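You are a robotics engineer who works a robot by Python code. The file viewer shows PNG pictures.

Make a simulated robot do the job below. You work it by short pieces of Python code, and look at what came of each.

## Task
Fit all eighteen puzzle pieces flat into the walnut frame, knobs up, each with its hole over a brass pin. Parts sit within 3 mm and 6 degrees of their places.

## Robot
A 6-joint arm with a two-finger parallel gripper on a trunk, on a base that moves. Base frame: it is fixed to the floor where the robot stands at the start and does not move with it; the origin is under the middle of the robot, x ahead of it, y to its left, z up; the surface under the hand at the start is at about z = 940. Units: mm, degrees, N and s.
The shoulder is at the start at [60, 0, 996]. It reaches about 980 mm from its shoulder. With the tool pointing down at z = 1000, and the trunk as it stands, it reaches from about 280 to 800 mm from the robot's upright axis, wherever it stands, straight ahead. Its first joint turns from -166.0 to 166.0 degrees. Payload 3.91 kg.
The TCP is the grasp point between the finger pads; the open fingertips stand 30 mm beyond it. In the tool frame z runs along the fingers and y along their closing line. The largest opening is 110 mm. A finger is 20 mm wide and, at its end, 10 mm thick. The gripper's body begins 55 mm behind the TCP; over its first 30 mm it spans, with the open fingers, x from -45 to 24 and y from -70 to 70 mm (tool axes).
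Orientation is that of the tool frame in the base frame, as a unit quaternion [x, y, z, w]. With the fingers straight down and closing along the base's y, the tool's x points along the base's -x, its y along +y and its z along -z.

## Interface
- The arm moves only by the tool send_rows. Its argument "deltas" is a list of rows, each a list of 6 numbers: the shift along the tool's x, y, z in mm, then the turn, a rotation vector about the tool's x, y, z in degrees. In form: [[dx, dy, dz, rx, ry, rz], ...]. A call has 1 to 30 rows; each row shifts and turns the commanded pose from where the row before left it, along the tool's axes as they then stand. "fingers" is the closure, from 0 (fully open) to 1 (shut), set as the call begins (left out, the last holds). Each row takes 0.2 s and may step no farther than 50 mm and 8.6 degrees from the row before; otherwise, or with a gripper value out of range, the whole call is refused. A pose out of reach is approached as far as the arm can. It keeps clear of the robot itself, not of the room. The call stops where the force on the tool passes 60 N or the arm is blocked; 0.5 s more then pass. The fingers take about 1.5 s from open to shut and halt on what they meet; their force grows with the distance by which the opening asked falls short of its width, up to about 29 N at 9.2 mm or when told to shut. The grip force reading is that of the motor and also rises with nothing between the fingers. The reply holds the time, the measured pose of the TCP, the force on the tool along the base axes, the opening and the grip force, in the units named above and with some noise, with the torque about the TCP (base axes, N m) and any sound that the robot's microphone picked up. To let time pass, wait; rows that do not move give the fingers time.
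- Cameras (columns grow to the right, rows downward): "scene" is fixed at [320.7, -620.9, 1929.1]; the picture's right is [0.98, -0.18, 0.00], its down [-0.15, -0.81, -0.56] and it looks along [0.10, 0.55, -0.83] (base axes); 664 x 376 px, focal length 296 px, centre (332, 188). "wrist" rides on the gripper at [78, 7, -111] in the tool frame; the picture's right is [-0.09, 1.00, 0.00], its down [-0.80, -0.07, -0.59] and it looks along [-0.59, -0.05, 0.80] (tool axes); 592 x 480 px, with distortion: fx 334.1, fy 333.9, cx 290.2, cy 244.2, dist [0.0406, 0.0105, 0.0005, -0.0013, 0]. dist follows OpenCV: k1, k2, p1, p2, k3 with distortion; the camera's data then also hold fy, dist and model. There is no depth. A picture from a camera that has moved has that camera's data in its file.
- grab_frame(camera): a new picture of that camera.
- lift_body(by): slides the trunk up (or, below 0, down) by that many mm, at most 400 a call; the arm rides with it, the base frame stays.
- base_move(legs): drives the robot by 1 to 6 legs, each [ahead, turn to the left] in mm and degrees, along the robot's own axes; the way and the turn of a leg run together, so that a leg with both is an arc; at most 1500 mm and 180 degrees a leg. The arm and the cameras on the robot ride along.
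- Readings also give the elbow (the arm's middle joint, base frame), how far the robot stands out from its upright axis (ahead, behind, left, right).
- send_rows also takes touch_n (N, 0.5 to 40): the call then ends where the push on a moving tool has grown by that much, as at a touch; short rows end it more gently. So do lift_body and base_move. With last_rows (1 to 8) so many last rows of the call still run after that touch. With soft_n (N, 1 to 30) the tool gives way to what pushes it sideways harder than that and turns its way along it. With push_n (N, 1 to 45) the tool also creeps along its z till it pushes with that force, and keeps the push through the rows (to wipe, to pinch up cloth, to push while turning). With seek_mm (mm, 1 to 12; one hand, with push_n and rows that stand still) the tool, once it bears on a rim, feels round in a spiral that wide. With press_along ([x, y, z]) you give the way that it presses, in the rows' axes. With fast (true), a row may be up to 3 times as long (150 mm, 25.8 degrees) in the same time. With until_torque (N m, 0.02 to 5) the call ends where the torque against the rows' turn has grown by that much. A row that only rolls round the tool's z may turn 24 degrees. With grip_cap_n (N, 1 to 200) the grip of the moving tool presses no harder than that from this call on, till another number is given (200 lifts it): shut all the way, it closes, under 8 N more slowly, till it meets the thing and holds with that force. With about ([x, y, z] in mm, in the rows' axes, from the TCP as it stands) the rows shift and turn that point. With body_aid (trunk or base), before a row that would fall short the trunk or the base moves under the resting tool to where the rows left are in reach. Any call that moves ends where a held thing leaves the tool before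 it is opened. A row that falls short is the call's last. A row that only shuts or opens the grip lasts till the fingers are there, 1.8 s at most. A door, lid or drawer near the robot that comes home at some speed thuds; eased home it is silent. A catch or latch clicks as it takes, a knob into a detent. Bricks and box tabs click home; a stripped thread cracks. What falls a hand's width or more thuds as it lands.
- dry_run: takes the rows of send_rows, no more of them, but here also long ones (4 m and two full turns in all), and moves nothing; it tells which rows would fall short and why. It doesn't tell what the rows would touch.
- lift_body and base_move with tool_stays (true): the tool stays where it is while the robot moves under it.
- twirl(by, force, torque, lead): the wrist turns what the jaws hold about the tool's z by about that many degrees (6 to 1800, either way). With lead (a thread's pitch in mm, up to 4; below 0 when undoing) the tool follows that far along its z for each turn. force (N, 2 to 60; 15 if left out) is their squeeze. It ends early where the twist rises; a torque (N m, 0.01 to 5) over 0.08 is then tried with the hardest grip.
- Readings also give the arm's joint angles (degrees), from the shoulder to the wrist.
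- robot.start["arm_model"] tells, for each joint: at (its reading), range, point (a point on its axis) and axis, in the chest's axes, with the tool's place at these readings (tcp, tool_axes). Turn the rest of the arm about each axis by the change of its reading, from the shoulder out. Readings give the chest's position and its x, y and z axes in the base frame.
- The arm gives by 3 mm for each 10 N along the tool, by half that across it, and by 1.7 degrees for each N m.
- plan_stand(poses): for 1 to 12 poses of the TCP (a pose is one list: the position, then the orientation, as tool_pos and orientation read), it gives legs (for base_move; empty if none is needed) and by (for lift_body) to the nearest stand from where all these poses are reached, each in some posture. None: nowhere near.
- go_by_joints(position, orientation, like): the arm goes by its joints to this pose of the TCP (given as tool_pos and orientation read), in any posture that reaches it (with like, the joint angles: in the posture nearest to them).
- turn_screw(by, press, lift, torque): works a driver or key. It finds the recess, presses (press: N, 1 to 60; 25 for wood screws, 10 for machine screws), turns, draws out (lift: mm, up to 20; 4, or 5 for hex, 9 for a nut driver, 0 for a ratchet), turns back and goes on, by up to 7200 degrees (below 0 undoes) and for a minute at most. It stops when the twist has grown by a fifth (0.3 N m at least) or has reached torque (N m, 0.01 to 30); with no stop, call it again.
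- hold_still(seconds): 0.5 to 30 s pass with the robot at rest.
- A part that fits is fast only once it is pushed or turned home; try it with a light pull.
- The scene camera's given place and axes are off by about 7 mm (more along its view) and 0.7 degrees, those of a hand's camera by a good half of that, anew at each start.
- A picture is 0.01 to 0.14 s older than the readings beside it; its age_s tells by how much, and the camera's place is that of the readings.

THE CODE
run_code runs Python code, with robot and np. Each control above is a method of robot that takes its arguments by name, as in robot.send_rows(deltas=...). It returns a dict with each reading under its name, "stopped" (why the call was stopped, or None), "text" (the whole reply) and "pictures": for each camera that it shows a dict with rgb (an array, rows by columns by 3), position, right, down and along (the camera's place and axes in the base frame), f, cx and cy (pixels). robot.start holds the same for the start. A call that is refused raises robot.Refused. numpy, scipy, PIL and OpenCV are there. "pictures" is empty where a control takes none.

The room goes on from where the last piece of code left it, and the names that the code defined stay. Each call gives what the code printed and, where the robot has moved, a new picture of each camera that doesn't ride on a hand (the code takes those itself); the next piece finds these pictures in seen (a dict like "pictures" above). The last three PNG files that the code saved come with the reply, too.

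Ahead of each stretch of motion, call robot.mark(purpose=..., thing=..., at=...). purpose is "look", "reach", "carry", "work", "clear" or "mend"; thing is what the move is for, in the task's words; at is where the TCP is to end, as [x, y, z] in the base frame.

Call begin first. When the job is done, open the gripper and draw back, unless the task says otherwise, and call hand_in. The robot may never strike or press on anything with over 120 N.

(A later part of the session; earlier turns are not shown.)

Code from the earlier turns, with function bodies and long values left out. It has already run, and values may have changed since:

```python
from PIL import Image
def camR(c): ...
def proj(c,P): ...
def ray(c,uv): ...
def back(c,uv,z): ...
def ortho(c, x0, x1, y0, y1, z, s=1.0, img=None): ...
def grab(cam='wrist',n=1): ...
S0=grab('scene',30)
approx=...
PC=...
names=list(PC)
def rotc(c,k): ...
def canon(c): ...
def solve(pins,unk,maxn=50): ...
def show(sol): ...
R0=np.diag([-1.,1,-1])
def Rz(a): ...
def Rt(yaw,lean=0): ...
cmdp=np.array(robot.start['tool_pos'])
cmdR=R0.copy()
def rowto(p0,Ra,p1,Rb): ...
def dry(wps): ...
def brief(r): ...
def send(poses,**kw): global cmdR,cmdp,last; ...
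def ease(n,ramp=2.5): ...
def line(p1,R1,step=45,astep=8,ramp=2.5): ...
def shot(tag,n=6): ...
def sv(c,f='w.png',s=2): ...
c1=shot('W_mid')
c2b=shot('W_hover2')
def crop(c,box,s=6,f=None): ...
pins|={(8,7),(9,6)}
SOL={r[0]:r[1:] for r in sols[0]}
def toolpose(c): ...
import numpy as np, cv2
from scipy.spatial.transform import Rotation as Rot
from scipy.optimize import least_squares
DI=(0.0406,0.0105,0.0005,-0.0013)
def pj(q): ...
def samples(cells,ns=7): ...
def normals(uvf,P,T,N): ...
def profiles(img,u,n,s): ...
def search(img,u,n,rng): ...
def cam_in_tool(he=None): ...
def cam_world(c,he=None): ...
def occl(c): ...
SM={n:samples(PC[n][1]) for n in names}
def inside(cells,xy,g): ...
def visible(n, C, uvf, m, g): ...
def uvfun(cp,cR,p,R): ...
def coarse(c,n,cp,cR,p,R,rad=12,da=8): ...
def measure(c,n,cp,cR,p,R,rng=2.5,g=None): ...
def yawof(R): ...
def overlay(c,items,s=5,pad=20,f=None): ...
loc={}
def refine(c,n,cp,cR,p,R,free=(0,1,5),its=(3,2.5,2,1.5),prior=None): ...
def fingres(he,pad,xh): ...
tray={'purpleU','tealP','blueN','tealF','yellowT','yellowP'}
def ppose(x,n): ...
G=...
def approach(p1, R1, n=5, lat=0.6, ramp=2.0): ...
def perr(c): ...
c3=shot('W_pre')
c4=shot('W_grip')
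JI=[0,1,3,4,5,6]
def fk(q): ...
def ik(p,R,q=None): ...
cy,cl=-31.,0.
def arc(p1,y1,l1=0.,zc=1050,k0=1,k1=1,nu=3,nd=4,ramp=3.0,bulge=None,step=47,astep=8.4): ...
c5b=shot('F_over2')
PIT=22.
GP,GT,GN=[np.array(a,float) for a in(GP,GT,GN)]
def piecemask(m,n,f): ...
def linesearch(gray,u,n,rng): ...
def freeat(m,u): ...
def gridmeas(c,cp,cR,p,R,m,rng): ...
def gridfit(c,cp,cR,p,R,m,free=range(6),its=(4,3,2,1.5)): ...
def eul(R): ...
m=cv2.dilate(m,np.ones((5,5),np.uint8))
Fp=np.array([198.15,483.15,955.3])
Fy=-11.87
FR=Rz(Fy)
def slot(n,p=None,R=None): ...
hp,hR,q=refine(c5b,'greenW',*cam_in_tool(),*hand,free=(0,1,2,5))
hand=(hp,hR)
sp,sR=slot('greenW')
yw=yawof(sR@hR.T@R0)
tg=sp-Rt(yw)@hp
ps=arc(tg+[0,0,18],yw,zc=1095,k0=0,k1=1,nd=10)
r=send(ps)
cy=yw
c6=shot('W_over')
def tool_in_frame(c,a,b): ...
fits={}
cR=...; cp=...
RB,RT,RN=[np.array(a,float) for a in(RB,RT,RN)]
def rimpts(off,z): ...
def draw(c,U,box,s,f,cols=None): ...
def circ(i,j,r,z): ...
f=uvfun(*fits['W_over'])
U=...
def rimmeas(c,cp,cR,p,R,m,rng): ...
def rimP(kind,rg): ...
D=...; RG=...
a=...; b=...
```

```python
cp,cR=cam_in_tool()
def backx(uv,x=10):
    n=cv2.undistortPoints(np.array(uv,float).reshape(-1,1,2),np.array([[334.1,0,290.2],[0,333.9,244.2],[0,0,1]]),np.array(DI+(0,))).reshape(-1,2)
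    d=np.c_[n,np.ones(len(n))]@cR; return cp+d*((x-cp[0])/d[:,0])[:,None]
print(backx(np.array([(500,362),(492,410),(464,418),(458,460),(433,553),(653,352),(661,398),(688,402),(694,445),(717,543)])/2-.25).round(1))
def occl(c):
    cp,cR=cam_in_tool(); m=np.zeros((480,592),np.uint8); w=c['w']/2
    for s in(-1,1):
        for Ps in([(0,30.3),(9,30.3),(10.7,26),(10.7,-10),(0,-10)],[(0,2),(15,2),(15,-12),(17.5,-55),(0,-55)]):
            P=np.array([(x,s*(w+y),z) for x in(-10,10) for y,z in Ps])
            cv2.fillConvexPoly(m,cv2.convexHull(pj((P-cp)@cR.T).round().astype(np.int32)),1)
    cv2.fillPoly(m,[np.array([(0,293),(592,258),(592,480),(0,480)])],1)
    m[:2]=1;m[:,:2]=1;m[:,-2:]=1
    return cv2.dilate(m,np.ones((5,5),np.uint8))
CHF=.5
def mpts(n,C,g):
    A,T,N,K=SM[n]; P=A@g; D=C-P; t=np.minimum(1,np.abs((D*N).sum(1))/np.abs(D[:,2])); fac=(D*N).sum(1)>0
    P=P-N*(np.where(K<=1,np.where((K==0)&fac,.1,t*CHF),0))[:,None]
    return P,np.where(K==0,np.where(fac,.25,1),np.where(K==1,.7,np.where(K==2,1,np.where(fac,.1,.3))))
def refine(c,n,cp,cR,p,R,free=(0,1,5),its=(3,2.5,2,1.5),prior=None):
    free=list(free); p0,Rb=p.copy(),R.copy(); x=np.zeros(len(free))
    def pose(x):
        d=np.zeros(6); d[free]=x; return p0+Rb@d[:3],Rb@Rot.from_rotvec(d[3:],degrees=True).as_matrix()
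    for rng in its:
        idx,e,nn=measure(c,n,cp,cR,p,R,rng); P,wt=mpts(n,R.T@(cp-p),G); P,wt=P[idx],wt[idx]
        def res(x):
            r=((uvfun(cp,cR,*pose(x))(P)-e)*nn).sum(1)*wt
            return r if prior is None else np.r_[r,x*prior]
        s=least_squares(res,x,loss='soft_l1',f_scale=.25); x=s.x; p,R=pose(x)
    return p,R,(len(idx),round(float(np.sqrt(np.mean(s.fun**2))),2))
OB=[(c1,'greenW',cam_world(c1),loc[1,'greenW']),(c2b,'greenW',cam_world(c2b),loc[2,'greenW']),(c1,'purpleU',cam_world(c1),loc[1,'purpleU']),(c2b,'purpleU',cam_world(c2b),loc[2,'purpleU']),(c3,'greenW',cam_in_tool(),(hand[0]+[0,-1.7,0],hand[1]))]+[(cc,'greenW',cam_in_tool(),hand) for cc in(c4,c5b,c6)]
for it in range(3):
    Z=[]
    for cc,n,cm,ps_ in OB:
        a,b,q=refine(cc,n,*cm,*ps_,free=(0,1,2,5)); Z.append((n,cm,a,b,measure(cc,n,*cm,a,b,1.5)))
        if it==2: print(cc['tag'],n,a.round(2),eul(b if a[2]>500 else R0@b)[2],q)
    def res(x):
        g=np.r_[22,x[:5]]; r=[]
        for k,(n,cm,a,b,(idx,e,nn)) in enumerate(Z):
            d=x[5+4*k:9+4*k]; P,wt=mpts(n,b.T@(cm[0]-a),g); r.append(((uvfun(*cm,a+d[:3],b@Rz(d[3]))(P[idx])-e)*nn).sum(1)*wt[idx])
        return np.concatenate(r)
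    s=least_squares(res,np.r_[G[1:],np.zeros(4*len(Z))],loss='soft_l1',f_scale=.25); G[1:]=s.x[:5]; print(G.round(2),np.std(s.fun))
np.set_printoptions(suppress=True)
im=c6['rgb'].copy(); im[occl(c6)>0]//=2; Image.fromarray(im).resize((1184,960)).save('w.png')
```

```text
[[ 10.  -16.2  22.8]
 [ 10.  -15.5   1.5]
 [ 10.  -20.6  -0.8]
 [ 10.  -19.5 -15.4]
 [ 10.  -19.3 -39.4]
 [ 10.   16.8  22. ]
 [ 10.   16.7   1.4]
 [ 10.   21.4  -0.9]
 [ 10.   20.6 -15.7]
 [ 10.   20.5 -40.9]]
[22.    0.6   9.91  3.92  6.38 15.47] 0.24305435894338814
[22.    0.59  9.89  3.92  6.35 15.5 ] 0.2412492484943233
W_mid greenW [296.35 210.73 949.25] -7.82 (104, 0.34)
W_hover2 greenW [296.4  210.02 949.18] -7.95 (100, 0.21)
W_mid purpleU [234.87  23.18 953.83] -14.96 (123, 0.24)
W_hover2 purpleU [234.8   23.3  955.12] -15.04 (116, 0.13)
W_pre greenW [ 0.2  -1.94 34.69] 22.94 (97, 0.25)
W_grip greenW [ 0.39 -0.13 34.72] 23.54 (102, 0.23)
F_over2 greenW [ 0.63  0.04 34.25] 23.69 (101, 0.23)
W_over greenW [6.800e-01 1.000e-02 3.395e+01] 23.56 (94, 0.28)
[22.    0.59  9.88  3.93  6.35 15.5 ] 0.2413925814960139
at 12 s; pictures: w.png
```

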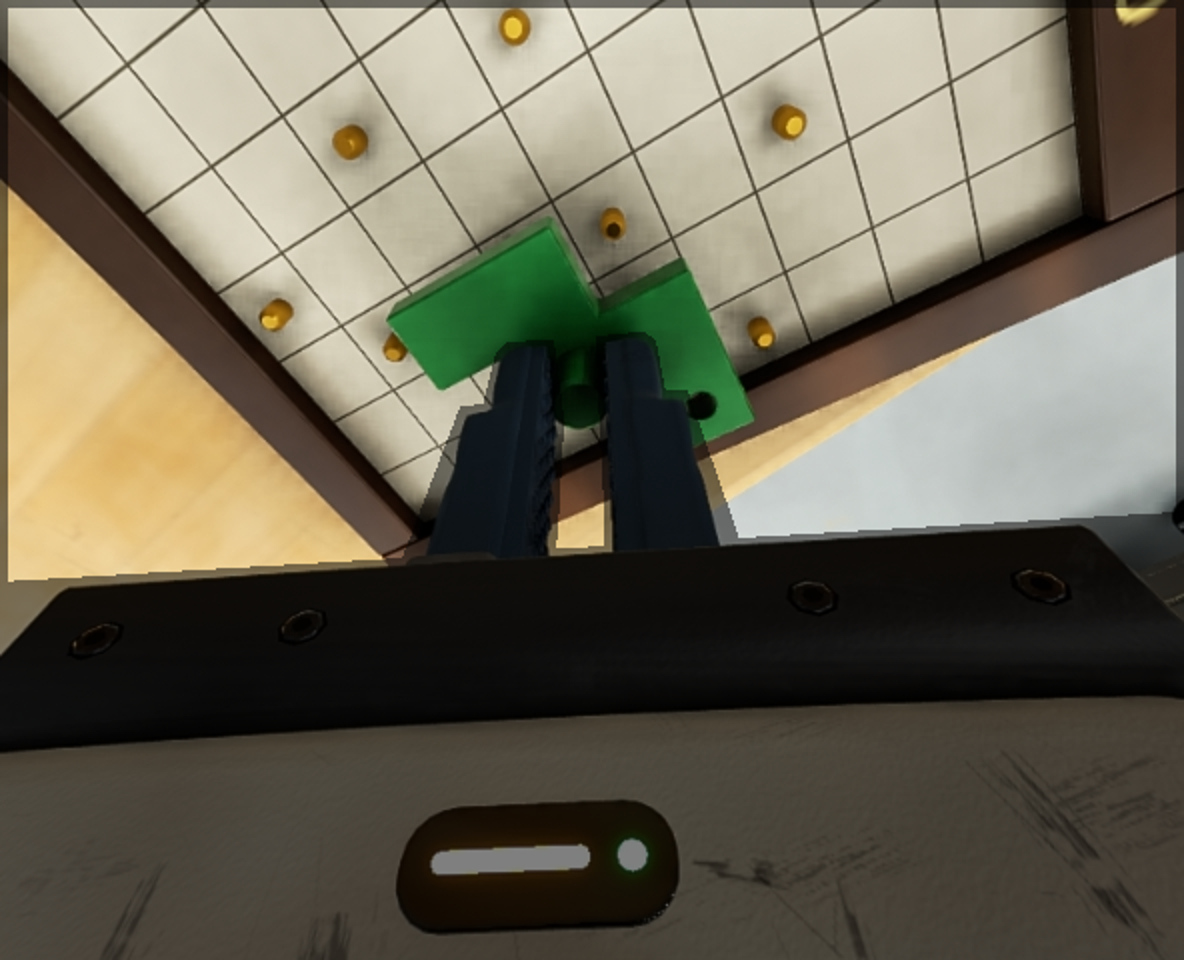

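```python
G=np.array([22,.6,10,3.95,6.35,15.6]); RG=np.array([0.02,8.6,15.6])
PLACED={}   # name -> pose in the frame's axes
def slotF(n): return slot(n,np.zeros(3),np.eye(3))
def framefit(c,held=None,its=(6,4,3,2,1.5),start=None,skip=(),verbose=True):
    cp,cR=cam_world(c); p0,Rb=(Fp.copy(),FR.copy()) if start is None else start; x=np.zeros(6)
    piv=Rb.T@(toolpose(c)[0]-p0); piv[2]=0
    def pose(x):
        Q=Rb@Rot.from_rotvec(x[3:],degrees=True).as_matrix(); return p0+Rb@(x[:3]+piv)-Q@piv,Q
    m0=occl(c)
    if held: 
        t=np.zeros_like(m0); piecemask(t,held[0],uvfun(*cam_in_tool(),*held[1:])); m0|=cv2.dilate(t,np.ones((7,7),np.uint8))
    for rng in its:
        p,R=pose(x); t=np.zeros_like(m0); kn=np.zeros_like(m0)
        for n,(a,b) in PLACED.items():
            if ((p+R@a-cp)@cR.T)[2]>60: piecemask(t,n,uvfun(cp,cR,p+R@a,R@b))
        m=m0|cv2.dilate(t,np.ones((7,7),np.uint8))
        idx,e,nn=gridmeas(c,cp,cR,p,R,m,rng); P=[GP[idx]*PIT]; E=[e]; NN=[nn]; Wt=[np.ones(len(idx))]; cnt=[len(idx),0,0]
        for k,idx,e,nn in rimmeas(c,cp,cR,p,R,m,rng): P.append(rimP(k,RG)[idx]);E.append(e);NN.append(nn);Wt.append(np.full(len(idx),.7)); cnt[1]+=len(idx)
        for n,(a,b) in PLACED.items():
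            if n in skip: continue
            A,T,N,K=SM[n]; o=K==2; Q=(A@G)[o]@b.T+a; u,nn=normals(uvfun(cp,cR,p,R),Q,T[o]@b.T,N[o]@b.T); ok=freeat(m0,u)&(((Q@R.T+p-cp)@cR.T)[:,2]>60)&~knobhid(Q,R.T@(cp-p))
            if ok.sum()>=8:
                e,bb,o=search(c['rgb'],u[ok],nn[ok],min(rng,2)); o&=bb>8; P.append(Q[ok][o]);E.append(e[o]);NN.append(nn[ok][o]);Wt.append(np.full(o.sum(),.3)); cnt[2]+=int(o.sum())
        P,E,NN,Wt=np.vstack(P),np.vstack(E),np.vstack(NN),np.concatenate(Wt)
        s=least_squares(lambda x:np.r_[((uvfun(cp,cR,*pose(x))(P)-E)*NN).sum(1)*Wt,x[:3]*.2,x[3:]*1.5],x,loss='soft_l1',f_scale=.2); x=s.x
    sd=np.sqrt(np.diag(np.linalg.inv(s.jac.T@s.jac)))*.3
    if verbose: print('  frame: d',x.round(2),'n',cnt,'rms',np.std(s.fun).round(2),'sd',sd.round(2))
    return pose(x)
def knobhid(Q,C):
    h=np.zeros(len(Q),bool); D=C-Q
    for n,(a,b) in PLACED.items():
        for z in np.linspace(10,26,5): h|=np.linalg.norm((Q+D*((z-Q[:,2])/D[:,2])[:,None])[:,:2]-a[:2],axis=1)<8
    return h
def heldF(c,n,hand,fr):
    tp,tR=toolpose(c); a,b=fr; return b.T@(tp+tR@hand[0]-a),b.T@tR@hand[1]
def offset(c,n,hand,**kw):
    fr=framefit(c,(n,*hand),**kw); c['fr']=fr; p,R=heldF(c,n,hand,fr); sp,sR=slotF(n); d=p-sp; rv=Rot.from_matrix(R@sR.T).as_rotvec(degrees=True)
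    print('  offset from seat (frame axes)',d.round(2),'turn',rv.round(2),'| pose err',*perr(c)); return d,rv
hand=(np.array([.6,0,34.2]),R0@Rz(23.6))
Fp=np.array([197.8,484.2,954.])
d,rv=offset(c6,'greenW',hand)
want=np.array([.3,0,11.5])
robot.mark(purpose='carry',thing='green W puzzle piece',at=(cmdp-FR@d).round(1).tolist())
r=send(approach(cmdp+FR@(want-d),Rz(-rv[2])@cmdR,3))
c7=shot('W_low'); d,rv=offset(c7,'greenW',hand)
```

```text
frame: d [ 0.08  0.18 -0.37  0.05 -0.37 -0.1 ] n [209, 94, 0] rms 0.11 sd [0.02 0.02 0.04 0.04 0.05 0.01]
  offset from seat (frame axes) [ 2.19 -1.62 18.56] turn [-0.13  0.4  -0.44] | pose err [ 1.57 -0.86 -0.4 ] [-0.07  0.05 -0.29]
t 13.0 pos [239.5, 589.2, 1010.4] F [0.1, 0.2, 0.0] T [0.0, 0.02, -0.01] w 11.7 29.4 q [-72.9, 34.2, 0.0, 75.6, 0.1, 70.4, -71.7] stop None []
   err [-0.66  0.52  0.67] [-0.07  0.14 -0.  ]
  frame: d [ 0.28  0.57 -0.87  0.03 -0.36 -0.14] n [199, 90, 0] rms 0.12 sd [0.02 0.02 0.04 0.03 0.05 0.01]
  offset from seat (frame axes) [ 0.06  0.02 11.95] turn [-0.13  0.41  0.03] | pose err [ 1.67 -0.42 -0.45] [-0.09  0.07 -0.31]
at 13 s; pictures: scene
```

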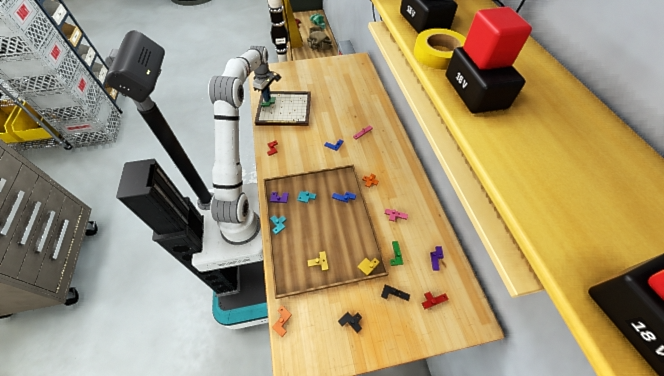

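```python
r=send(approach(cmdp+FR@(np.array([.2,0,-.6])-d),cmdR,5,lat=.3),touch_n=5); print(r['text'])
c8=shot('W_set'); d,rv=offset(c8,'greenW',hand); sv(c8)
for fr in((0,1,2,5),range(6)):
    a,b,q=refine(c8,'greenW',*cam_in_tool(),*hand,free=fr); print(a.round(2),eul(R0@b),q)
```

```text
t 14.5 pos [240.5, 589.2, 996.8] F [-0.1, -0.1, -0.6] T [-0.06, 0.02, 0.05] w 11.7 28.7 q [-72.9, 34.6, 0.0, 76.7, 0.1, 68.8, -71.7] stop None []
   err [ 0.22  0.57 -0.38] [-0.07  0.14 -0.  ]
clock: 14.5
tool_pos: [240.5, 589.2, 996.8]
orientation: [0.953, -0.303, -0.001, 0.001]
force: [-0.1, -0.1, -0.6]
ft_torque: [-0.06, 0.02, 0.05]
grip_width: 11.7
finger_force: 28.7
joint angles: [-72.9, 34.6, 0.0, 76.7, 0.1, 68.8, -71.7]
elbow: [137.3, 245.4, 1301.7]
joints allow a turn about the tool's z of: [240.0, -100.0]
trunk travel left (down, up): [-421.0, 189.0]
robot x, y, heading: [-0.2, 2.2, 0.0]
stands out: [326.0, 260.0, 649.0, 263.0]
chest position: [0.4, 1.3, 994.9]
chest axes: [[1.0, 0.0, 0.0], [0.0, 1.0, -0.0001], [0.0, 0.0001, 1.0]]
  frame: d [ 0.32  0.81 -0.27 -0.03 -0.31  0.04] n [202, 85, 0] rms 0.12 sd [0.02 0.02 0.04 0.03 0.05 0.01]
  offset from seat (frame axes) [ 0.11 -0.32 -0.22] turn [-0.15  0.41  0.03] | pose err [ 1.74 -0.47  0.53] [-0.15  0.14 -0.12]
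[ 2.08  0.11 32.37] [ 0.    0.   23.28] (79, 0.52)
[ 1.67 -0.02 32.71] [ 1.33  1.64 23.12] (89, 0.52)
at 14 s; pictures: scene, w.png
```

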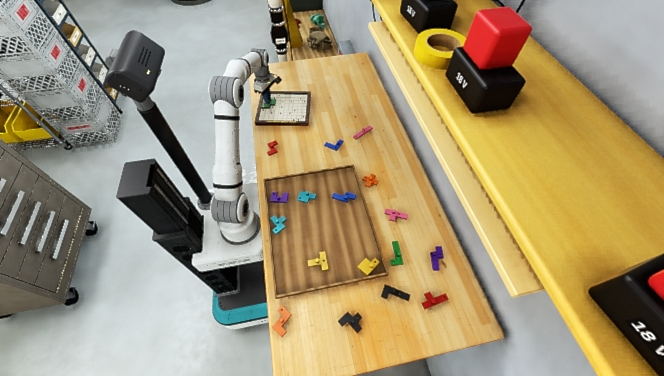

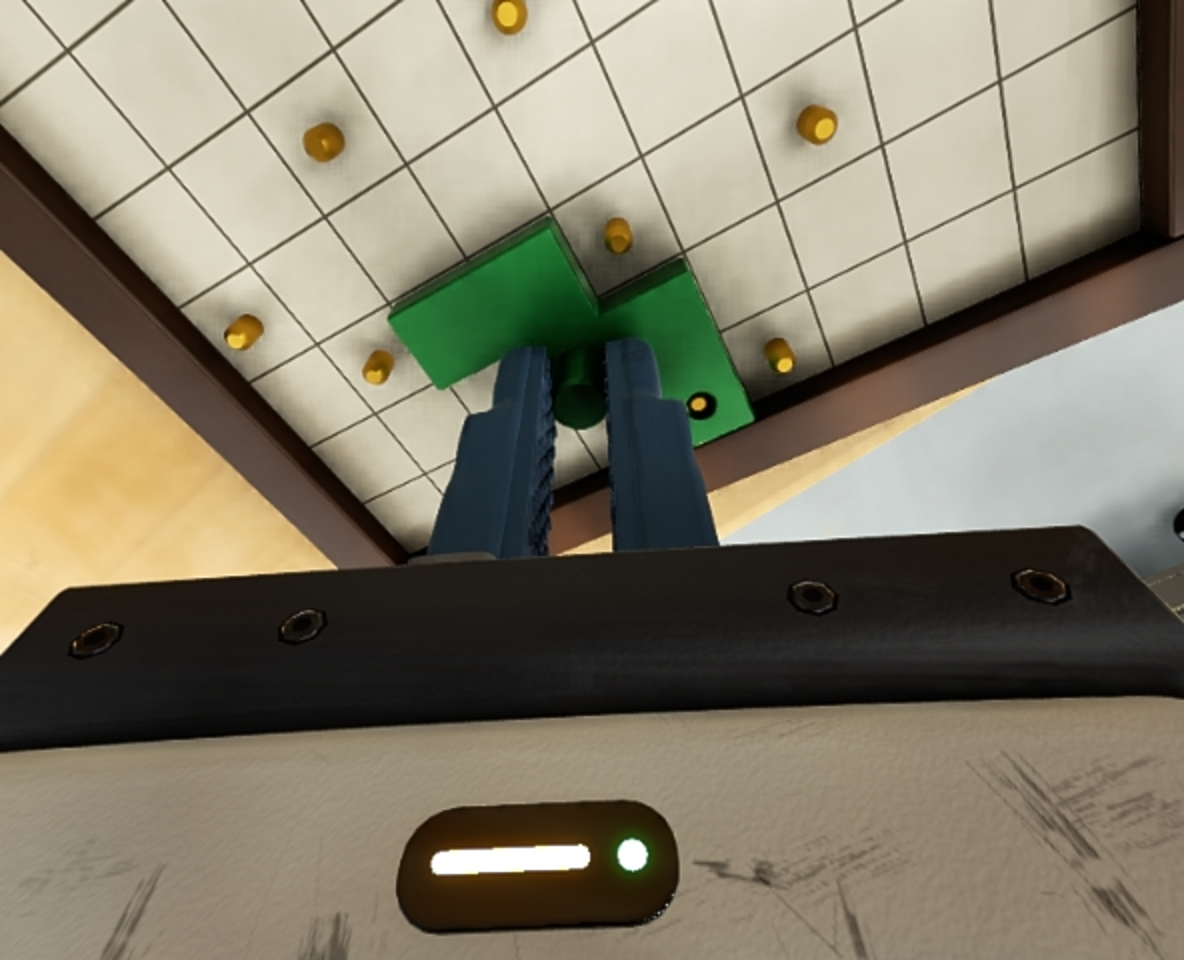

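```python
OPEN=1-32/110
robot.mark(purpose='clear',thing='green W puzzle piece',at=cmdp.round(1).tolist())
r=send([(cmdp,cmdR)],fingers=OPEN)
c9=shot('W_rel'); d,rv=offset(c9,'greenW',hand); PLACED['greenW']=(slotF('greenW')[0]+[d[0],d[1],0],Rz(rv[2])@slotF('greenW')[1])
im=Image.new('RGB',(1200,1560)); im.paste(crop(c8,(185,100,385,230),6),(0,0)); im.paste(crop(c9,(185,100,385,230),6),(0,780)); im.save('w.png')
hpx={'redZ':(192,82),'greenW':(227,112),'blueV':(168,195),'pinkI':(70,210),'orangeX':(120,118),'purpleU':(112,105),'tealP':(100,165),'blueN':(200,133),'tealF':(135,218),'pinkY':(193,160),'yellowT':(208,159),'yellowP':(223,136),'greenL':(122,228),'purpleN':(195,139),'orangeZ':(167,80),'blackF':(222,131),'blackL':(198,172),'redY':(248,156)}
huv={n:proj(S0,[approx[n][0]-64+u/2.5,approx[n][1]+64-v/2.5,946]) for n,(u,v) in hpx.items()}
known={'blueV':(521.4,266,950,49.3),'greenW':(296,210.5,950,-7.9),'orangeX':(610.7,50.1,950,52.8),'purpleU':(235,23.6,955,-15),'tealP':(347.3,23.1,955,-26.5)}
PW=[np.array(v[:3])+Rz(v[3])@np.r_[np.array(PC[n][1][-1])*22.,0] for n,v in known.items()]; UV=[huv[n] for n in known]
for (i,j),(u,v) in {(8,7):(740,318),(9,6):(790,400),(6,6):(596,365),(7,3):(620,572),(9,1):(730,728)}.items(): PW.append(Fp+FR@[i*22,j*22,4]); UV.append(proj(S0,[140+u/3,720-v/3,946]))
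def scam(x):
    c=dict(S0); R=camR(S0)@Rot.from_rotvec(x[3:],degrees=True).as_matrix(); c.update(position=S0['position']+x[:3],right=R[0],down=R[1],along=R[2]); return c
s=least_squares(lambda x:np.r_[(proj(scam(x),np.array(PW))-UV).ravel()/.3,x[:3]/8,x[3:]/.7],np.zeros(6)); SC=scam(s.x); print(s.x.round(2),(s.fun[:-6]*.3).round(2))
EST={}
for n in names:
    z=955 if n in tray else 950; h=back(SC,huv[n],z)[0]; th=PC[n][0]-.7; EST[n]=(h-Rz(th)@np.r_[np.array(PC[n][1][-1])*22.,0],th)
    if n in known: print(n,EST[n][0].round(1),known[n]); EST[n]=(np.array(known[n][:3],float),known[n][3])
print({n:v[0].round(0).tolist() for n,v in EST.items()})
mg=occl(c8); cpT,cRT=cam_in_tool()
def fitq(n,rel):
    p=np.array([0,0,34.]); R=R0@Rz(rel); ok,u,nn,_=visible(n,R.T@(cpT-p),uvfun(cpT,cRT,p,R),mg,G); P,wt=mpts(n,R.T@(cpT-p),G)
    J=np.array([((uvfun(cpT,cRT,p+R@d[:3],R@Rz(d[3]))(P)-uvfun(cpT,cRT,p,R)(P))*nn).sum(1)[ok]*wt[ok]/.01 for d in np.eye(4)*.01]).T
    C=np.linalg.inv(J.T@J+np.diag([1e-3,1e-3,1e-3,1e-3])); return np.sqrt(C[0,0]+C[1,1]+C[3,3]*.5)
FQ={n:np.array([fitq(n,a) for a in range(0,360,10)]) for n in names}
for n in names: print(n,FQ[n][::3].round(2))
```

```text
t 15.2 pos [240.5, 589.4, 996.5] F [-0.4, -0.3, -0.1] T [-0.02, 0.01, 0.01] w 31.8 0.0 q [-72.9, 34.7, 0.0, 76.7, 0.1, 68.8, -71.7] stop None []
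   err [ 0.22  0.77 -0.68] [-0.07  0.14 -0.  ]
  frame: d [ 0.31  0.78 -0.19 -0.02 -0.3   0.04] n [197, 87, 0] rms 0.12 sd [0.02 0.02 0.04 0.03 0.05 0.01]
  offset from seat (frame axes) [ 0.11 -0.18 -0.5 ] turn [-0.14  0.4   0.03] | pose err [ 1.75 -0.36  0.33] [-0.14  0.13 -0.12]
[-6.36  1.17 -5.83 -0.19  0.16  0.91] [-0.5  -0.02 -0.25 -0.26 -0.12 -0.23  0.09  0.33  0.1   0.19  0.1   0.18
  0.26  0.    0.03 -0.13  0.29 -0.07  0.02 -0.01]
greenW [296.3 209.6 950. ] (296, 210.5, 950, -7.9)
blueV [523.5 265.5 950. ] (521.4, 266, 950, 49.3)
orangeX [610.5  48.4 950. ] (610.7, 50.1, 950, 52.8)
purpleU [234.9  25.3 955. ] (235, 23.6, 955, -15)
tealP [346.9  24.5 955. ] (347.3, 23.1, 955, -26.5)
{'redZ': [233.0, 304.0, 950.0], 'greenW': [296.0, 210.0, 950.0], 'blueV': [521.0, 266.0, 950.0], 'pinkI': [651.0, 318.0, 950.0], 'orangeX': [611.0, 50.0, 950.0], 'purpleU': [235.0, 24.0, 955.0], 'tealP': [347.0, 23.0, 955.0], 'blueN': [490.0, -24.0, 955.0], 'tealF': [219.0, -76.0, 955.0], 'pinkY': [653.0, -117.0, 950.0], 'yellowT': [339.0, -253.0, 955.0], 'yellowP': [513.0, -305.0, 955.0], 'greenL': [618.0, -282.0, 950.0], 'purpleN': [739.0, -305.0, 950.0], 'orangeZ': [201.0, -413.0, 950.0], 'blackF': [412.0, -461.0, 950.0], 'blackL': [562.0, -396.0, 950.0], 'redY': [673.0, -454.0, 950.0]}
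redZ [0.3  0.33 0.26 0.45 0.39 0.27 0.25 0.65 0.26 0.47 0.42 0.3 ]
greenW [0.28 0.28 0.23 0.29 0.32 0.42 0.29 0.46 0.29 0.53 0.39 0.29]
blueV [0.26 0.23 0.32 0.23 0.64 0.31 0.32 0.76 0.41 0.35 0.41 0.32]
pinkI [0.28 0.4  0.21 0.21 0.22 1.54 0.25 0.45 0.21 0.21 0.22 0.48]
orangeX [0.29 0.38 0.29 0.29 0.47 0.3  0.29 0.51 0.32 0.28 0.51 0.32]
purpleU [0.32 0.35 0.25 0.24 0.38 0.25 0.49 0.38 0.36 0.38 0.45 0.57]
tealP [0.41 0.45 0.35 0.4  0.71 0.62 0.41 0.35 0.27 0.26 0.4  0.27]
blueN [0.25 0.32 0.21 0.22 0.37 0.33 0.61 0.6  0.32 0.39 0.51 0.72]
tealF [0.27 0.56 0.31 0.45 0.39 0.32 0.29 0.34 0.25 0.27 0.36 0.26]
pinkY [0.34 0.57 0.29 0.29 0.3  0.51 0.26 0.35 0.26 0.25 0.43 0.36]
yellowT [0.36 0.45 0.3  0.27 0.39 0.25 0.27 0.39 0.28 0.3  0.47 0.4 ]
yellowP [0.3  0.52 0.3  0.26 0.34 0.27 0.43 0.52 0.39 0.34 0.65 1.  ]
greenL [0.21 0.21 0.53 0.4  0.32 0.3  0.28 0.36 0.65 0.33 0.42 0.21]
purpleN [0.32 0.53 0.61 0.41 0.43 0.24 0.21 0.2  0.49 0.28 0.35 0.57]
orangeZ [0.29 0.28 0.24 0.28 0.34 0.41 0.27 0.37 0.27 0.31 0.36 0.43]
blackF [0.28 0.45 0.29 0.26 0.31 0.27 0.3  0.36 0.4  0.3  0.46 0.3 ]
blackL [0.3  0.45 0.28 0.29 0.3  0.52 0.25 0.32 0.24 0.23 0.37 0.34]
redY [0.3  0.57 0.25 0.23 0.26 0.24 0.26 0.34 0.27 0.27 0.66 0.7 ]
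at 15 s; pictures: scene, w.png
```

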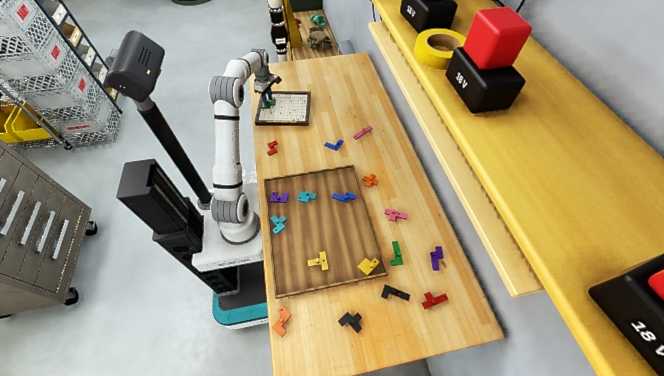

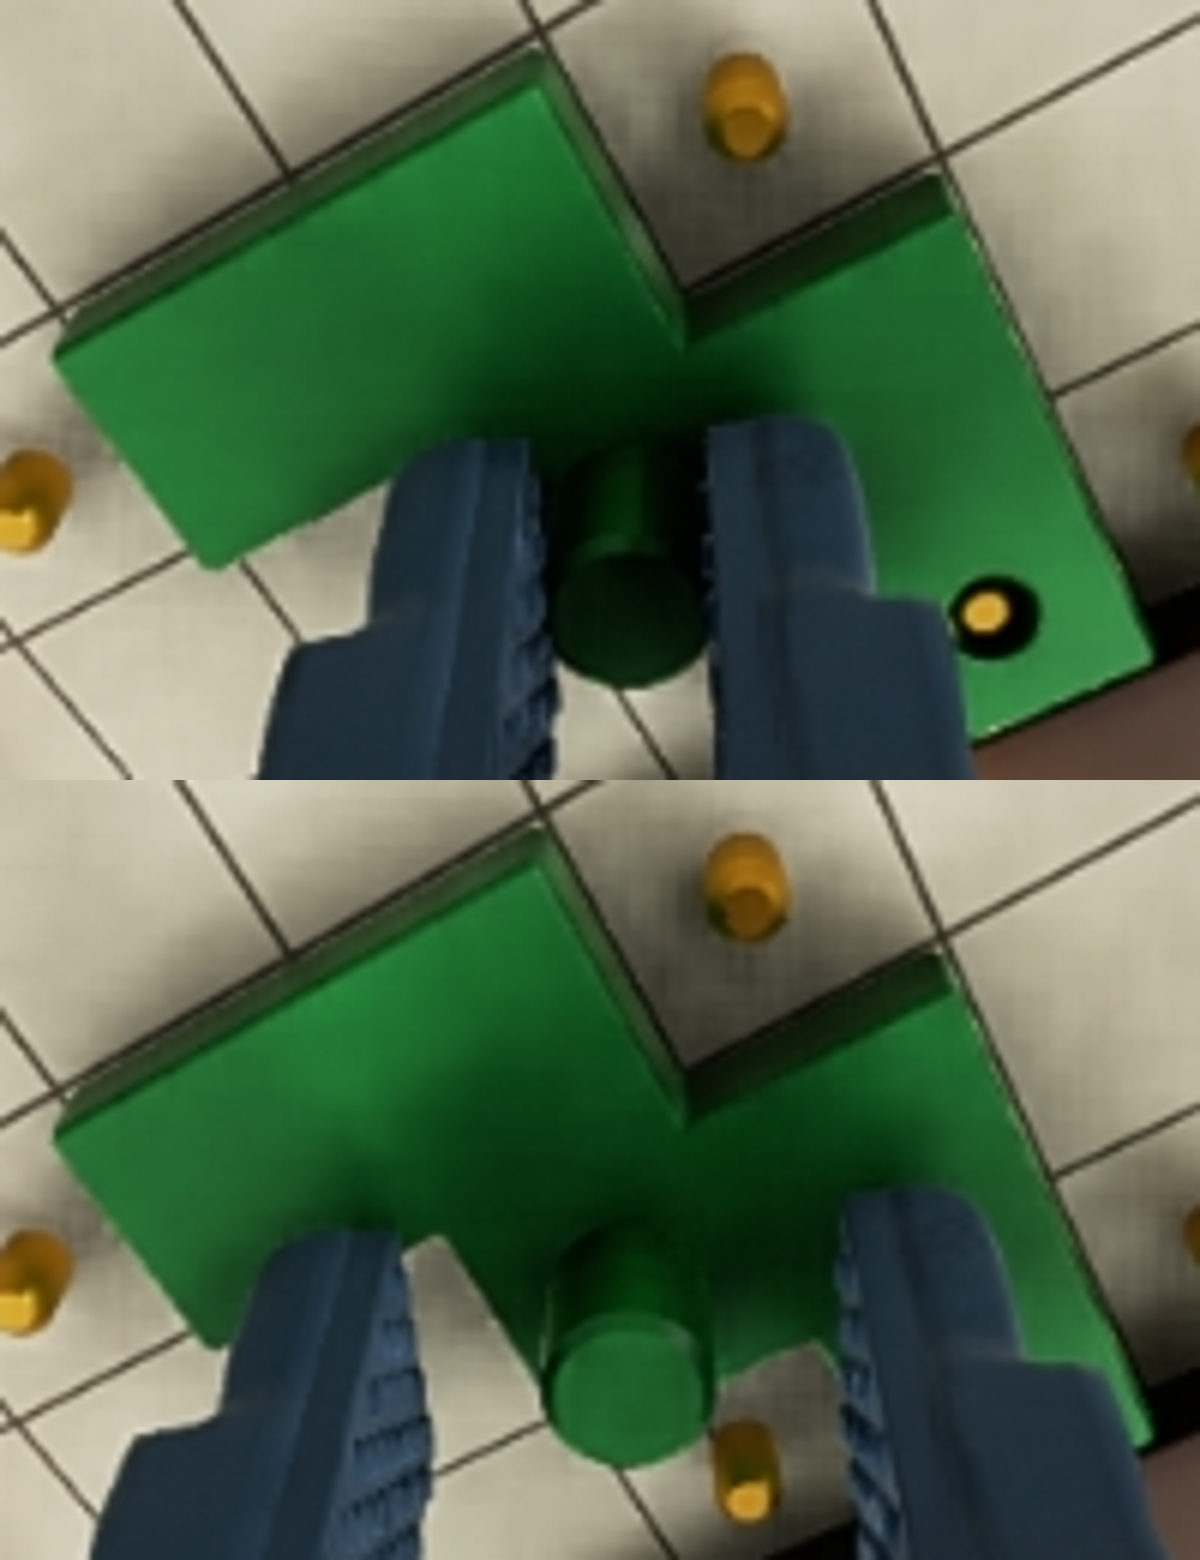

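```python
order=['redZ','blueV','yellowP','purpleN','redY','blackL','orangeX','tealP','pinkY','greenL','pinkI','orangeZ','blackF','yellowT','blueN','purpleU','tealF']
def az(p,bx=0): return np.degrees(np.arctan2(p[1],p[0]-60-bx))
def fclear(n,yaw,others,w=32):
    c=99; p=slot(n)[0]
    for o in others:
        d=np.abs(Rz(yaw).T@(slot(o)[0]-p)); c=min(c,np.hypot(max(d[0]-10.5,0),max(d[1]-(w/2+11),0))-6.5)
    return c
opts=[]
for k,n in enumerate(order):
    bx=-100 if n in('purpleU','tealF') else 0
    p,th=EST[n]; sp,sR=slot(n); o=[]
    for yp in np.arange(-220,230,5.):
        rp=yp-az(p,bx)
        if abs(rp)>135: continue
        if n=='purpleN' and yp!=30: continue
        if n=='redY' and not -70<=yp<=-10: continue
        for kk in(-1,0,1):
            yq=yp+(yawof(sR)-th+180)%360-180+360*kk; rq=yq-az(sp,bx)
            if abs(rq)>140 or abs(yq-yp)>200 or fclear(n,yq,['greenW']+order[:k])<5: continue
            fq=max(np.interp((th-yp+e)%360,np.arange(0,361,10),np.r_[FQ[n],FQ[n][0]]) for e in(-4,0,4))
            o.append((yp,yq,rp,rq,fq,abs(rq-rp)*.5+abs(yq-yp)*.5+600*fq+.002*(rp**2+rq**2)))
    opts.append(o)
best=[(0,[(0,cy,0,cy-az(cmdp))])]
for o in opts:
    best=[min(((c+x[5]+.5*abs(x[2]-h[-1][3])+.5*abs(x[0]-h[-1][1])+(1000 if abs(x[0]-h[-1][1])>195 else 0),h+[x]) for c,h in best),key=lambda t:t[0]) for x in o]
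c_,h=min(best,key=lambda t:t[0]); PLAN={}
for n,x in zip(order,h[1:]):
    ln={'purpleN':16,'redY':15}.get(n,0); PLAN[n]=(x[0],x[1],ln); b=np.array([100 if n in('purpleU','tealF') else 0,0,0])
    q1=ik(np.r_[EST[n][0][:2],1045]+b,Rt(x[0],ln)); q2=ik(np.r_[slot(n)[0][:2],1045]+b,Rt(x[1],ln))
    print(n,np.round(x[:5],2),q1[0].round(0),round(q1[1],1),q2[0].round(0),round(q2[1],1))
```

```text
redZ [140.   109.83  79.59  37.93   0.27] [-60.  -4. 123.   0.  61. -80.] 0.0 [-72.  20.  93.   0.  67. -38.] 0.0
blueV [130.   -21.17 100.04 -95.61   0.33] [ -30.   20.   92.    0.   68. -100.] 0.0 [-74.  22.  89.  -0.  69.  96.] 0.0
yellowP [  80.    -58.17  113.92 -133.12    0.57] [  34.   23.   89.    0.   69. -114.] 0.0 [-75.  36.  67.  -0.  77. 133.] 0.0
purpleN [  30.    -54.17   54.18 -125.63    0.45] [ 28.  53.  37.  14.  82. -59.] 0.0 [-75.  54.  35. -13. 101. 128.] 0.0
redY [-70.    88.83 -33.47  22.79   0.24] [34. 56. 32. -9. 80. 36.] 0.0 [-64.  38.  65.   7.  64. -27.] 0.0
blackL [ 90.    22.83 128.27 -35.73   0.24] [  38.   37.   66.   -0.   78. -128.] 0.0 [-59.  48.  45.  -0.  87.  36.] 0.0
orangeX [140.   -14.67 134.8  -76.71   0.3 ] [  -5.   23.   88.   -0.   69. -135.] 0.0 [-62.  45.  51.  -0.  84.  77.] 0.0
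tealP [  0.    14.63  -4.6  -43.81   0.28] [ -4. -13. 132.   0.  62.   4.] 0.0 [-58.  34.  70.  -0.  76.  44.] 0.0
pinkY [ 50.   -26.17  61.18 -81.17   0.27] [ 11.  31.  75.   0.  74. -61.] 0.0 [-55.  29.  78.  -0.  72.  81.] 0.0
greenL [-35.    47.83  -8.21 -10.45   0.22] [27. 34. 70.  0. 76.  8.] 0.0 [-58.  24.  87.   0.  69.  10.] 0.0
pinkI [-25.   112.83 -53.31  50.83   0.22] [-28.  43.  55.  -0.  82.  53.] 0.0 [-62.  19.  94.   0.  67. -51.] 0.0
orangeZ [ 20.   -31.17  91.15 -98.37   0.26] [ 71.   8. 110.   0.  63. -91.] 0.0 [-67.  21.  92.  -0.  68.  98.] 0.0
blackF [25.   70.83 77.62  4.94  0.28] [ 53.  28.  81.   0.  71. -78.] 0.0 [-66.  27.  81.   0.  71.  -5.] 0.0
yellowT [ 75.   -26.17 117.18 -87.9    0.3 ] [  42.   -0.  119.   -0.   61. -117.] 0.0 [-62.  29.  79.  -0.  72.  88.] 0.0
blueN [-85.    25.83 -81.82 -39.4    0.21] [  3.   7. 111.  -0.  62.  82.] 0.0 [-65.  39.  62.  -0.  79.  39.] 0.0
purpleU [-30.   -26.87 -34.91 -80.59   0.25] [ -5. -15. 133.  -0.  62.  35.] 0.0 [-54.  48.  46.  -0.  86.  81.] 0.0
tealF [ 20.   -26.17  36.28 -86.83   0.26] [ 17. -16. 134.   0.  62. -37.] 0.0 [-61.  41.  58.  -0.  81.  87.] 0.0
at 15 s; pictures: none, as the robot has not moved
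```

```python
opts=[]
for k,n in enumerate(order):
    bx=-100 if n in('purpleU','tealF') else 0
    p,th=EST[n]; sp,sR=slot(n); o=[]; free_=np.linalg.norm(sp-p)/47*8.4
    for yp in np.arange(-220,230,5.):
        rp=yp-az(p,bx)
        if abs(rp)>135: continue
        if n=='purpleN' and yp!=30: continue
        if n=='redY' and not -70<=yp<=-10: continue
        for kk in(-1,0,1):
            yq=yp+(yawof(sR)-th+180)%360-180+360*kk; rq=yq-az(sp,bx)
            if abs(rq)>140 or abs(yq-yp)>235 or fclear(n,yq,['greenW']+order[:k])<5: continue
            fq=max(np.interp((th-yp+e)%360,np.arange(0,361,10),np.r_[FQ[n],FQ[n][0]]) for e in(-4,0,4))
            o.append((yp,yq,rp,rq,fq,abs(rq-rp)*.8+abs(yq-yp)*.2+600*fq+.004*(rp**2+rq**2),free_))
    opts.append(o)
best=[(0,[(0,cy,0,cy-az(cmdp))])]
for o in opts:
    best=[min(((c+x[5]+.6*abs(x[2]-h[-1][3])+.2*abs(x[0]-h[-1][1])+max(0,abs(x[0]-h[-1][1])-x[6]),h+[x]) for c,h in best),key=lambda t:t[0]) for x in o]
c_,h=min(best,key=lambda t:t[0]); PLAN={}
for n,x in zip(order,h[1:]):
    PLAN[n]=(x[0],x[1],{'purpleN':16,'redY':15}.get(n,0)); print(n,np.round(x[:5],2))
def thing(n): return f'{n[:-1]} {n[-1]} puzzle piece'
def check(ps):
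    t=dry(ps)
    if 'every row is in reach' not in t: raise RuntimeError(t)
def go(p1,y1,l1=0.,fingers=None,**kw):
    global cy,cl
    ps=arc(p1,y1,l1,**kw); ex={}
    if len(ps)>30: ps=arc(p1,y1,l1,astep=11,**kw); ex['fast']=True
    if fingers is not None: ex['fingers']=fingers
    check(ps); r=send(ps,**ex); cy,cl=y1,l1
    if r['stopped']: raise RuntimeError(r['text'])
def reach(n,h=72,**kw):
    global cur
    p,th=EST[n]; yp,yq,ln=PLAN[n]; tg=p-Rt(yp,ln)@[0,0,25]+[0,0,8.5]
    robot.mark(purpose='reach',thing=thing(n),at=tg.round(1).tolist())
    go(tg+[0,0,h-33.5],yp,ln,**{'zc':1045,**kw}); c=shot(n+'_hover'); cm=cam_world(c)
    a,b=coarse(c,n,*cm,p,Rz(th),rad=10,da=6.5); a1,b1,q1=refine(c,n,*cm,a,b); a,b,q=refine(c,n,*cm,a1,b1,free=(0,1,2,5),prior=np.array([0,0,.3,0]))
    print('  seen',a.round(2),round(yawof(b),2),q,'fixed z',a1.round(2),q1,'expected',p.round(1),th,'pose err',*perr(c)); cur=dict(n=n,p=a,R=b,c=c)
    ok,u,_,_=visible(n,b.T@(cm[0]-a),uvfun(*cm,a,b),occl(c),G); draw(c,[[],[],[],[],u[ok]],(0,0,592,300),2,'a.png')
reach('redZ')
```

```text
redZ [140.   109.83  79.59  37.93   0.27]
blueV [ 125.    -26.17   95.04 -100.61    0.34]
yellowP [-120.    101.83  -86.08   26.88    0.29]
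purpleN [  30.    -54.17   54.18 -125.63    0.45]
redY [-70.    88.83 -33.47  22.79   0.24]
blackL [ 50.   -17.17  88.27 -75.73   0.23]
orangeX [-50.   155.33 -55.2   93.29   0.28]
tealP [70.   84.63 65.4  26.19  0.26]
pinkY [ 70.    -6.17  81.18 -61.17   0.25]
greenL [-40.    42.83 -13.21 -15.45   0.22]
pinkI [-20.   117.83 -48.31  55.83   0.23]
orangeZ [ 20.   -31.17  91.15 -98.37   0.26]
blackF [-40.     5.83  12.62 -60.06   0.27]
yellowT [ 80.   -21.17 122.18 -82.9    0.3 ]
blueN [-85.    25.83 -81.82 -39.4    0.21]
purpleU [-30.   -26.87 -34.91 -80.59   0.25]
tealF [ 20.   -26.17  36.28 -86.83   0.26]
t 18.1 pos [233.1, 304.7, 1022.2] F [0.9, 0.2, -0.2] T [0.03, 0.01, 0.01] w 31.8 0.1 q [-60.5, -2.8, 0.0, 125.7, 0.2, 56.9, -79.5] stop None []
   err [0.24 0.34 0.2 ] [ 0.4   0.1  -0.13]
  seen [235.15 304.55 948.73] 19.54 (100, 0.27) fixed z [235.54 304.3  950.  ] (95, 0.29) expected [232.9 304.4 950. ] 18.3 pose err [0.4  0.1  0.05] [ 0.37 -0.11 -0.2 ]
at 18 s; pictures: scene, a.png
```

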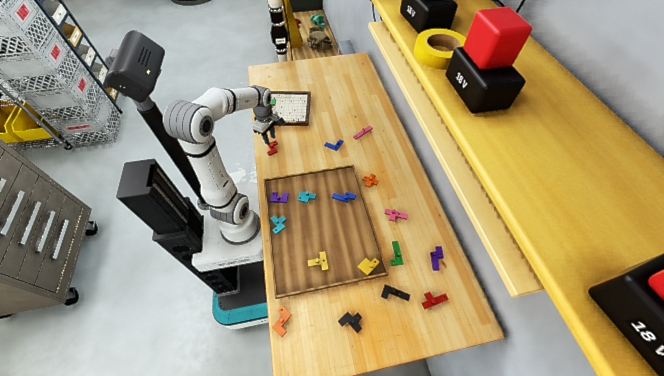

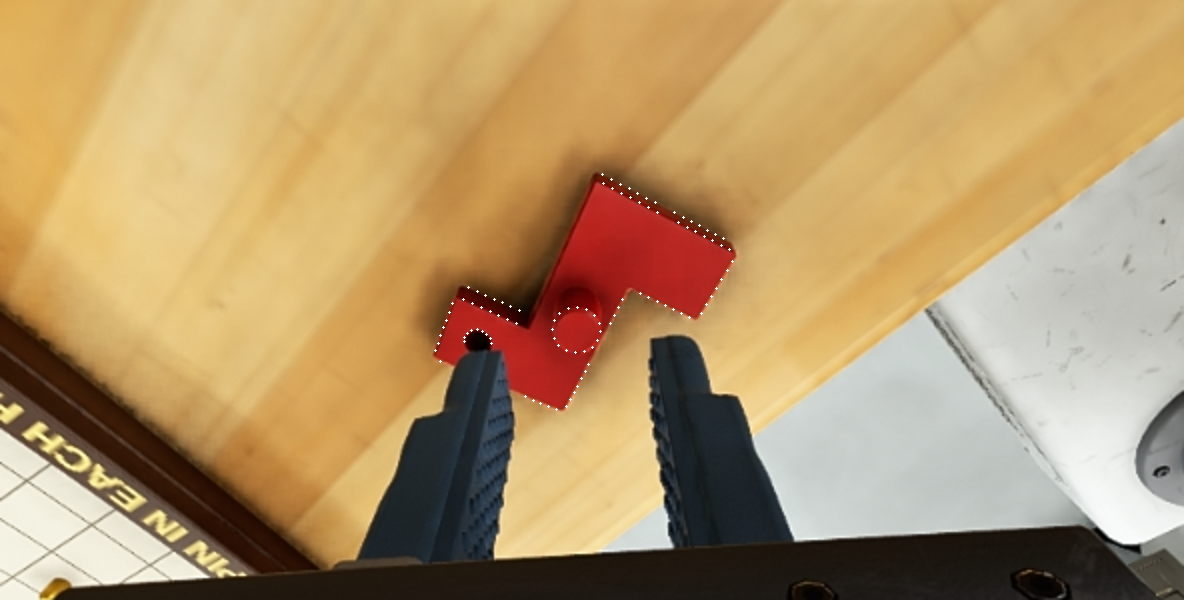

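```python
def handR(R): return R.T   # level piece seen from the tool
def grasp():
    n=cur['n']; tp,tR=toolpose(cur['c']); p=cur['p'].copy(); ln=cl
    tg=p-cmdR@[0,0,25]+[0,0,8.3+10*abs(np.sin(np.radians(ln)))]
    robot.mark(purpose='reach',thing=thing(n),at=tg.round(1).tolist())
    r=send(approach(tg-.7*(tp-cmdp),cmdR,4)); 
    if r['stopped']: raise RuntimeError(r['text'])
    c=shot(n+'_pre'); cm=cam_world(c); a,b=coarse(c,n,*cm,cur['p'],cur['R'],rad=4,da=1.3); a,b,q=refine(c,n,*cm,a,b,free=(0,1,2,5),prior=np.array([0,0,.3,0]))
    tp,tR=toolpose(c); h0=(tR.T@(a-tp),tR.T@b); print('  before grip',h0[0].round(2),q)
    if abs(h0[0][1])>4 or not 1.2<tp[2]-30*np.cos(np.radians(ln))-10*abs(np.sin(np.radians(ln)))-a[2]<7: raise RuntimeError('off')
    r=send([(cmdp,cmdR)],fingers=1.0)
    if not 10.5<r['grip_width']<13.5: raise RuntimeError('grip')
    c=shot(n+'_grip'); ct=cam_in_tool(); p0=h0[0]*[1,0,1]
    a,b=coarse(c,n,*ct,p0,h0[1],rad=1.4,da=3.9); a,b,q=refine(c,n,*ct,a,b,free=(0,1,2,5),prior=np.array([0,0,1.,0]))
    print('  in hand',a.round(2),eul(Rt(0,ln)@b),q); cur.update(hand=(a,b),cg=c,h0=h0)
def jointhand(n,cs,hand,zprior):
    ct=cam_in_tool(); p0,Rb=hand; x=np.zeros(4); pose=lambda x:(p0+Rb@x[:3],Rb@Rz(x[3])); z0=(Rb.T@(zprior-p0))[2]
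    for rng in(2,1.5):
        p,R=pose(x); ms=[measure(c,n,*ct,p,R,rng) for c in cs]; P,wt=mpts(n,R.T@(ct[0]-p),G)
        x=least_squares(lambda x:np.concatenate([((uvfun(*ct,*pose(x))(P[i])-e)*nn).sum(1)*wt[i] for i,e,nn in ms]+[[(x[2]-z0)*1.5]]),x,loss='soft_l1',f_scale=.25).x
    return pose(x)
FB=np.array([-1.,1.,0])   # usual miss of the arm over the frame
def carry(h=17,**kw):
    n=cur['n']; hp,hR=cur['hand']; sp,sR=slot(n); ln=cl; yq=PLAN[n][1]
    yw=yawof(sR)-yawof(Rt(0,ln)@hR); yw=yq+(yw-yq+180)%360-180; tg=sp-Rt(yw,ln)@hp+FB
    robot.mark(purpose='carry',thing=thing(n),at=tg.round(1).tolist())
    go(tg+[0,0,h],yw,ln,**{'zc':1048,'k1':2,**kw}); c=shot(n+'_over'); ct=cam_in_tool()
    a,b,q=refine(c,n,*ct,hp,hR); a2,b2,q2=refine(c,n,*ct,hp,hR,free=(0,1,2,5)); print('  now in hand',a.round(2),eul(Rt(0,ln)@b)[2],q,'| free z',a2.round(2),q2)
    cur['hand']=jointhand(n,[cur['cg'],c],(hp,hR),cur['h0'][0]); print('  joint',cur['hand'][0].round(2),eul(Rt(0,ln)@cur['hand'][1])[2])
    cur['d'],cur['rv']=offset(c,n,cur['hand']); cur['c']=c; view(c,'b.png')
def view(c,f):
    n=cur['n']; a,b=cur['hand']; ct=cam_in_tool(); ok,u,_,_=visible(n,b.T@(ct[0]-a),uvfun(*ct,a,b),occl(c),G); g=uvfun(*cam_world(c),*c['fr'])
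    draw(c,[g(np.array([(i*PIT,j*PIT,8) for i,j in pins])),g(rimP(2,RG)),[],[],u[ok]],(0,0,592,300),2,f)
def align(bias=(0,0),h=12.5,turn=0):
    n=cur['n']; r=send(approach(cmdp+FR@(np.r_[bias,h]-cur['d']),Rz(turn-cur['rv'][2])@cmdR,3))
    c=shot(n+'_low'); cur['d'],cur['rv']=offset(c,n,cur['hand']); cur['c']=c
def seat(bias=(0,0),turn=0,deep=-.9):
    n=cur['n']; r=send(approach(cmdp+FR@(np.r_[bias,deep]-cur['d']),Rz(turn-cur['rv'][2])@cmdR,5,lat=.12),touch_n=5)
    c=shot(n+'_set'); cur['d'],cur['rv']=offset(c,n,cur['hand']); cur['c']=c; view(c,'c.png')
    if r['stopped']: print(r['text'])
    return r
grasp(); carry()
```

```text
t 19.4 pos [234.6, 304.2, 983.8] F [-0.1, 0.5, -0.2] T [0.02, -0.02, 0.01] w 31.8 0.1 q [-60.1, 0.5, 0.0, 129.2, 0.2, 50.1, -80.0] stop None []
   err [-0.26 -0.28  1.81] [ 0.29  0.14 -0.13]
  before grip [-1.2   0.55 33.84] (72, 0.17)
t 20.1 pos [234.7, 304.2, 983.5] F [0.3, 0.4, 0.1] T [0.0, 0.0, 0.01] w 12.2 29.3 q [-60.1, 0.6, 0.0, 129.2, 0.2, 50.1, -80.0] stop None []
   err [-0.16 -0.28  1.51] [ 0.29  0.14 -0.13]
  in hand [-1.28 -0.03 33.12] [  -0.25    0.17 -120.22] (76, 0.23)
t 22.6 pos [223.8, 501.8, 1016.5] F [-0.2, 0.4, -0.6] T [0.01, 0.01, -0.01] w 12.1 28.6 q [-72.0, 21.4, 0.0, 95.5, 0.0, 63.1, -36.6] stop None []
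   err [0.57 0.82 2.38] [-0.09  0.07  0.21]
  now in hand [-1.38  0.14 33.12] -120.49 (78, 0.31) | free z [-1.23  0.15 32.71] (78, 0.27)
  joint [-1.28  0.03 33.02] -120.29
  frame: d [-0.55  0.96 -0.36 -0.04 -0.19 -0.07] n [273, 29, 0] rms 0.12 sd [0.03 0.04 0.1  0.04 0.05 0.02]
  offset from seat (frame axes) [ 0.37  1.15 18.04] turn [-0.17  0.27  0.07] | pose err [1.18 1.15 0.57] [ 0.02 -0.1   0.08]
at 23 s; pictures: scene, b.png
```

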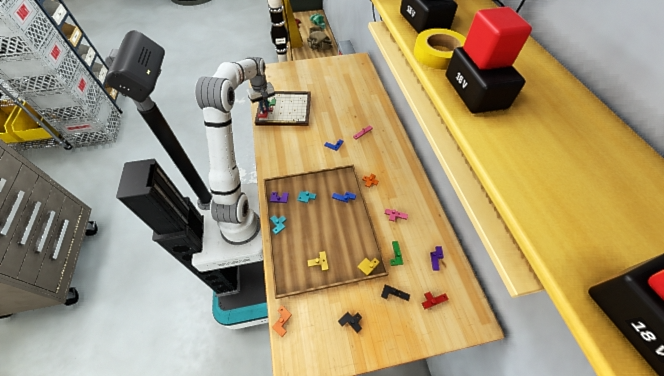

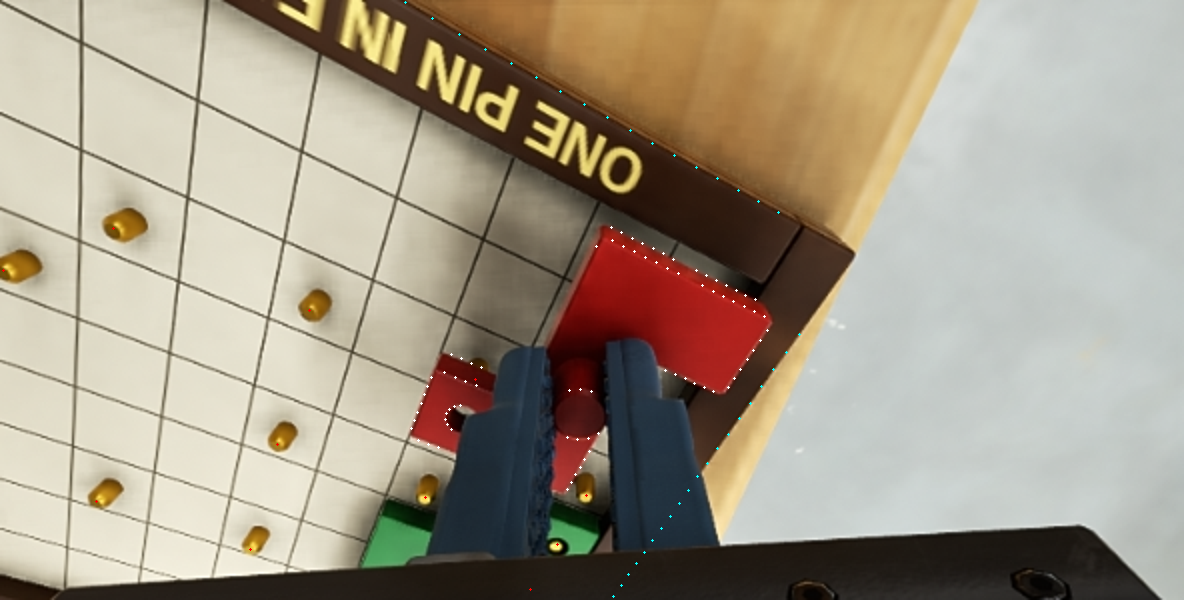

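```python
align((.15,.15))
if np.abs(cur['d'][:2]-.15).max()<.7: r=seat((.15,.15))
```

```text
t 23.5 pos [223.5, 501.5, 1008.3] F [-0.1, 0.5, -0.9] T [-0.03, 0.0, 0.02] w 12.1 28.3 q [-71.9, 21.6, 0.0, 96.4, 0.0, 62.1, -36.1] stop None []
   err [ 0.69  1.45 -0.29] [-0.09  0.07 -0.29]
  frame: d [ 0.25  0.93  1.49 -0.13 -0.19  0.02] n [249, 23, 0] rms 0.13 sd [0.03 0.04 0.1  0.04 0.05 0.02]
  offset from seat (frame axes) [ 0.55 -0.33 11.14] turn [-0.19  0.25 -0.43] | pose err [2.26 0.5  1.06] [-0.09 -0.1  -0.26]
t 24.9 pos [223.6, 502.3, 996.2] F [0.1, 0.1, -0.1] T [0.01, 0.03, 0.02] w 12.1 28.9 q [-72.1, 22.3, 0.0, 97.1, -0.1, 60.6, -36.5] stop None []
   err [ 1.08  1.71 -0.35] [-0.16 -0.03  0.01]
  frame: d [-0.06  0.13  0.46 -0.01 -0.17 -0.03] n [223, 22, 0] rms 0.12 sd [0.03 0.04 0.09 0.04 0.05 0.02]
  offset from seat (frame axes) [-0.45  0.67 -0.2 ] turn [-0.21  0.24  0.09] | pose err [1.35 0.3  0.73] [ 0.01 -0.11 -0.23]
at 25 s; pictures: scene, c.png
```

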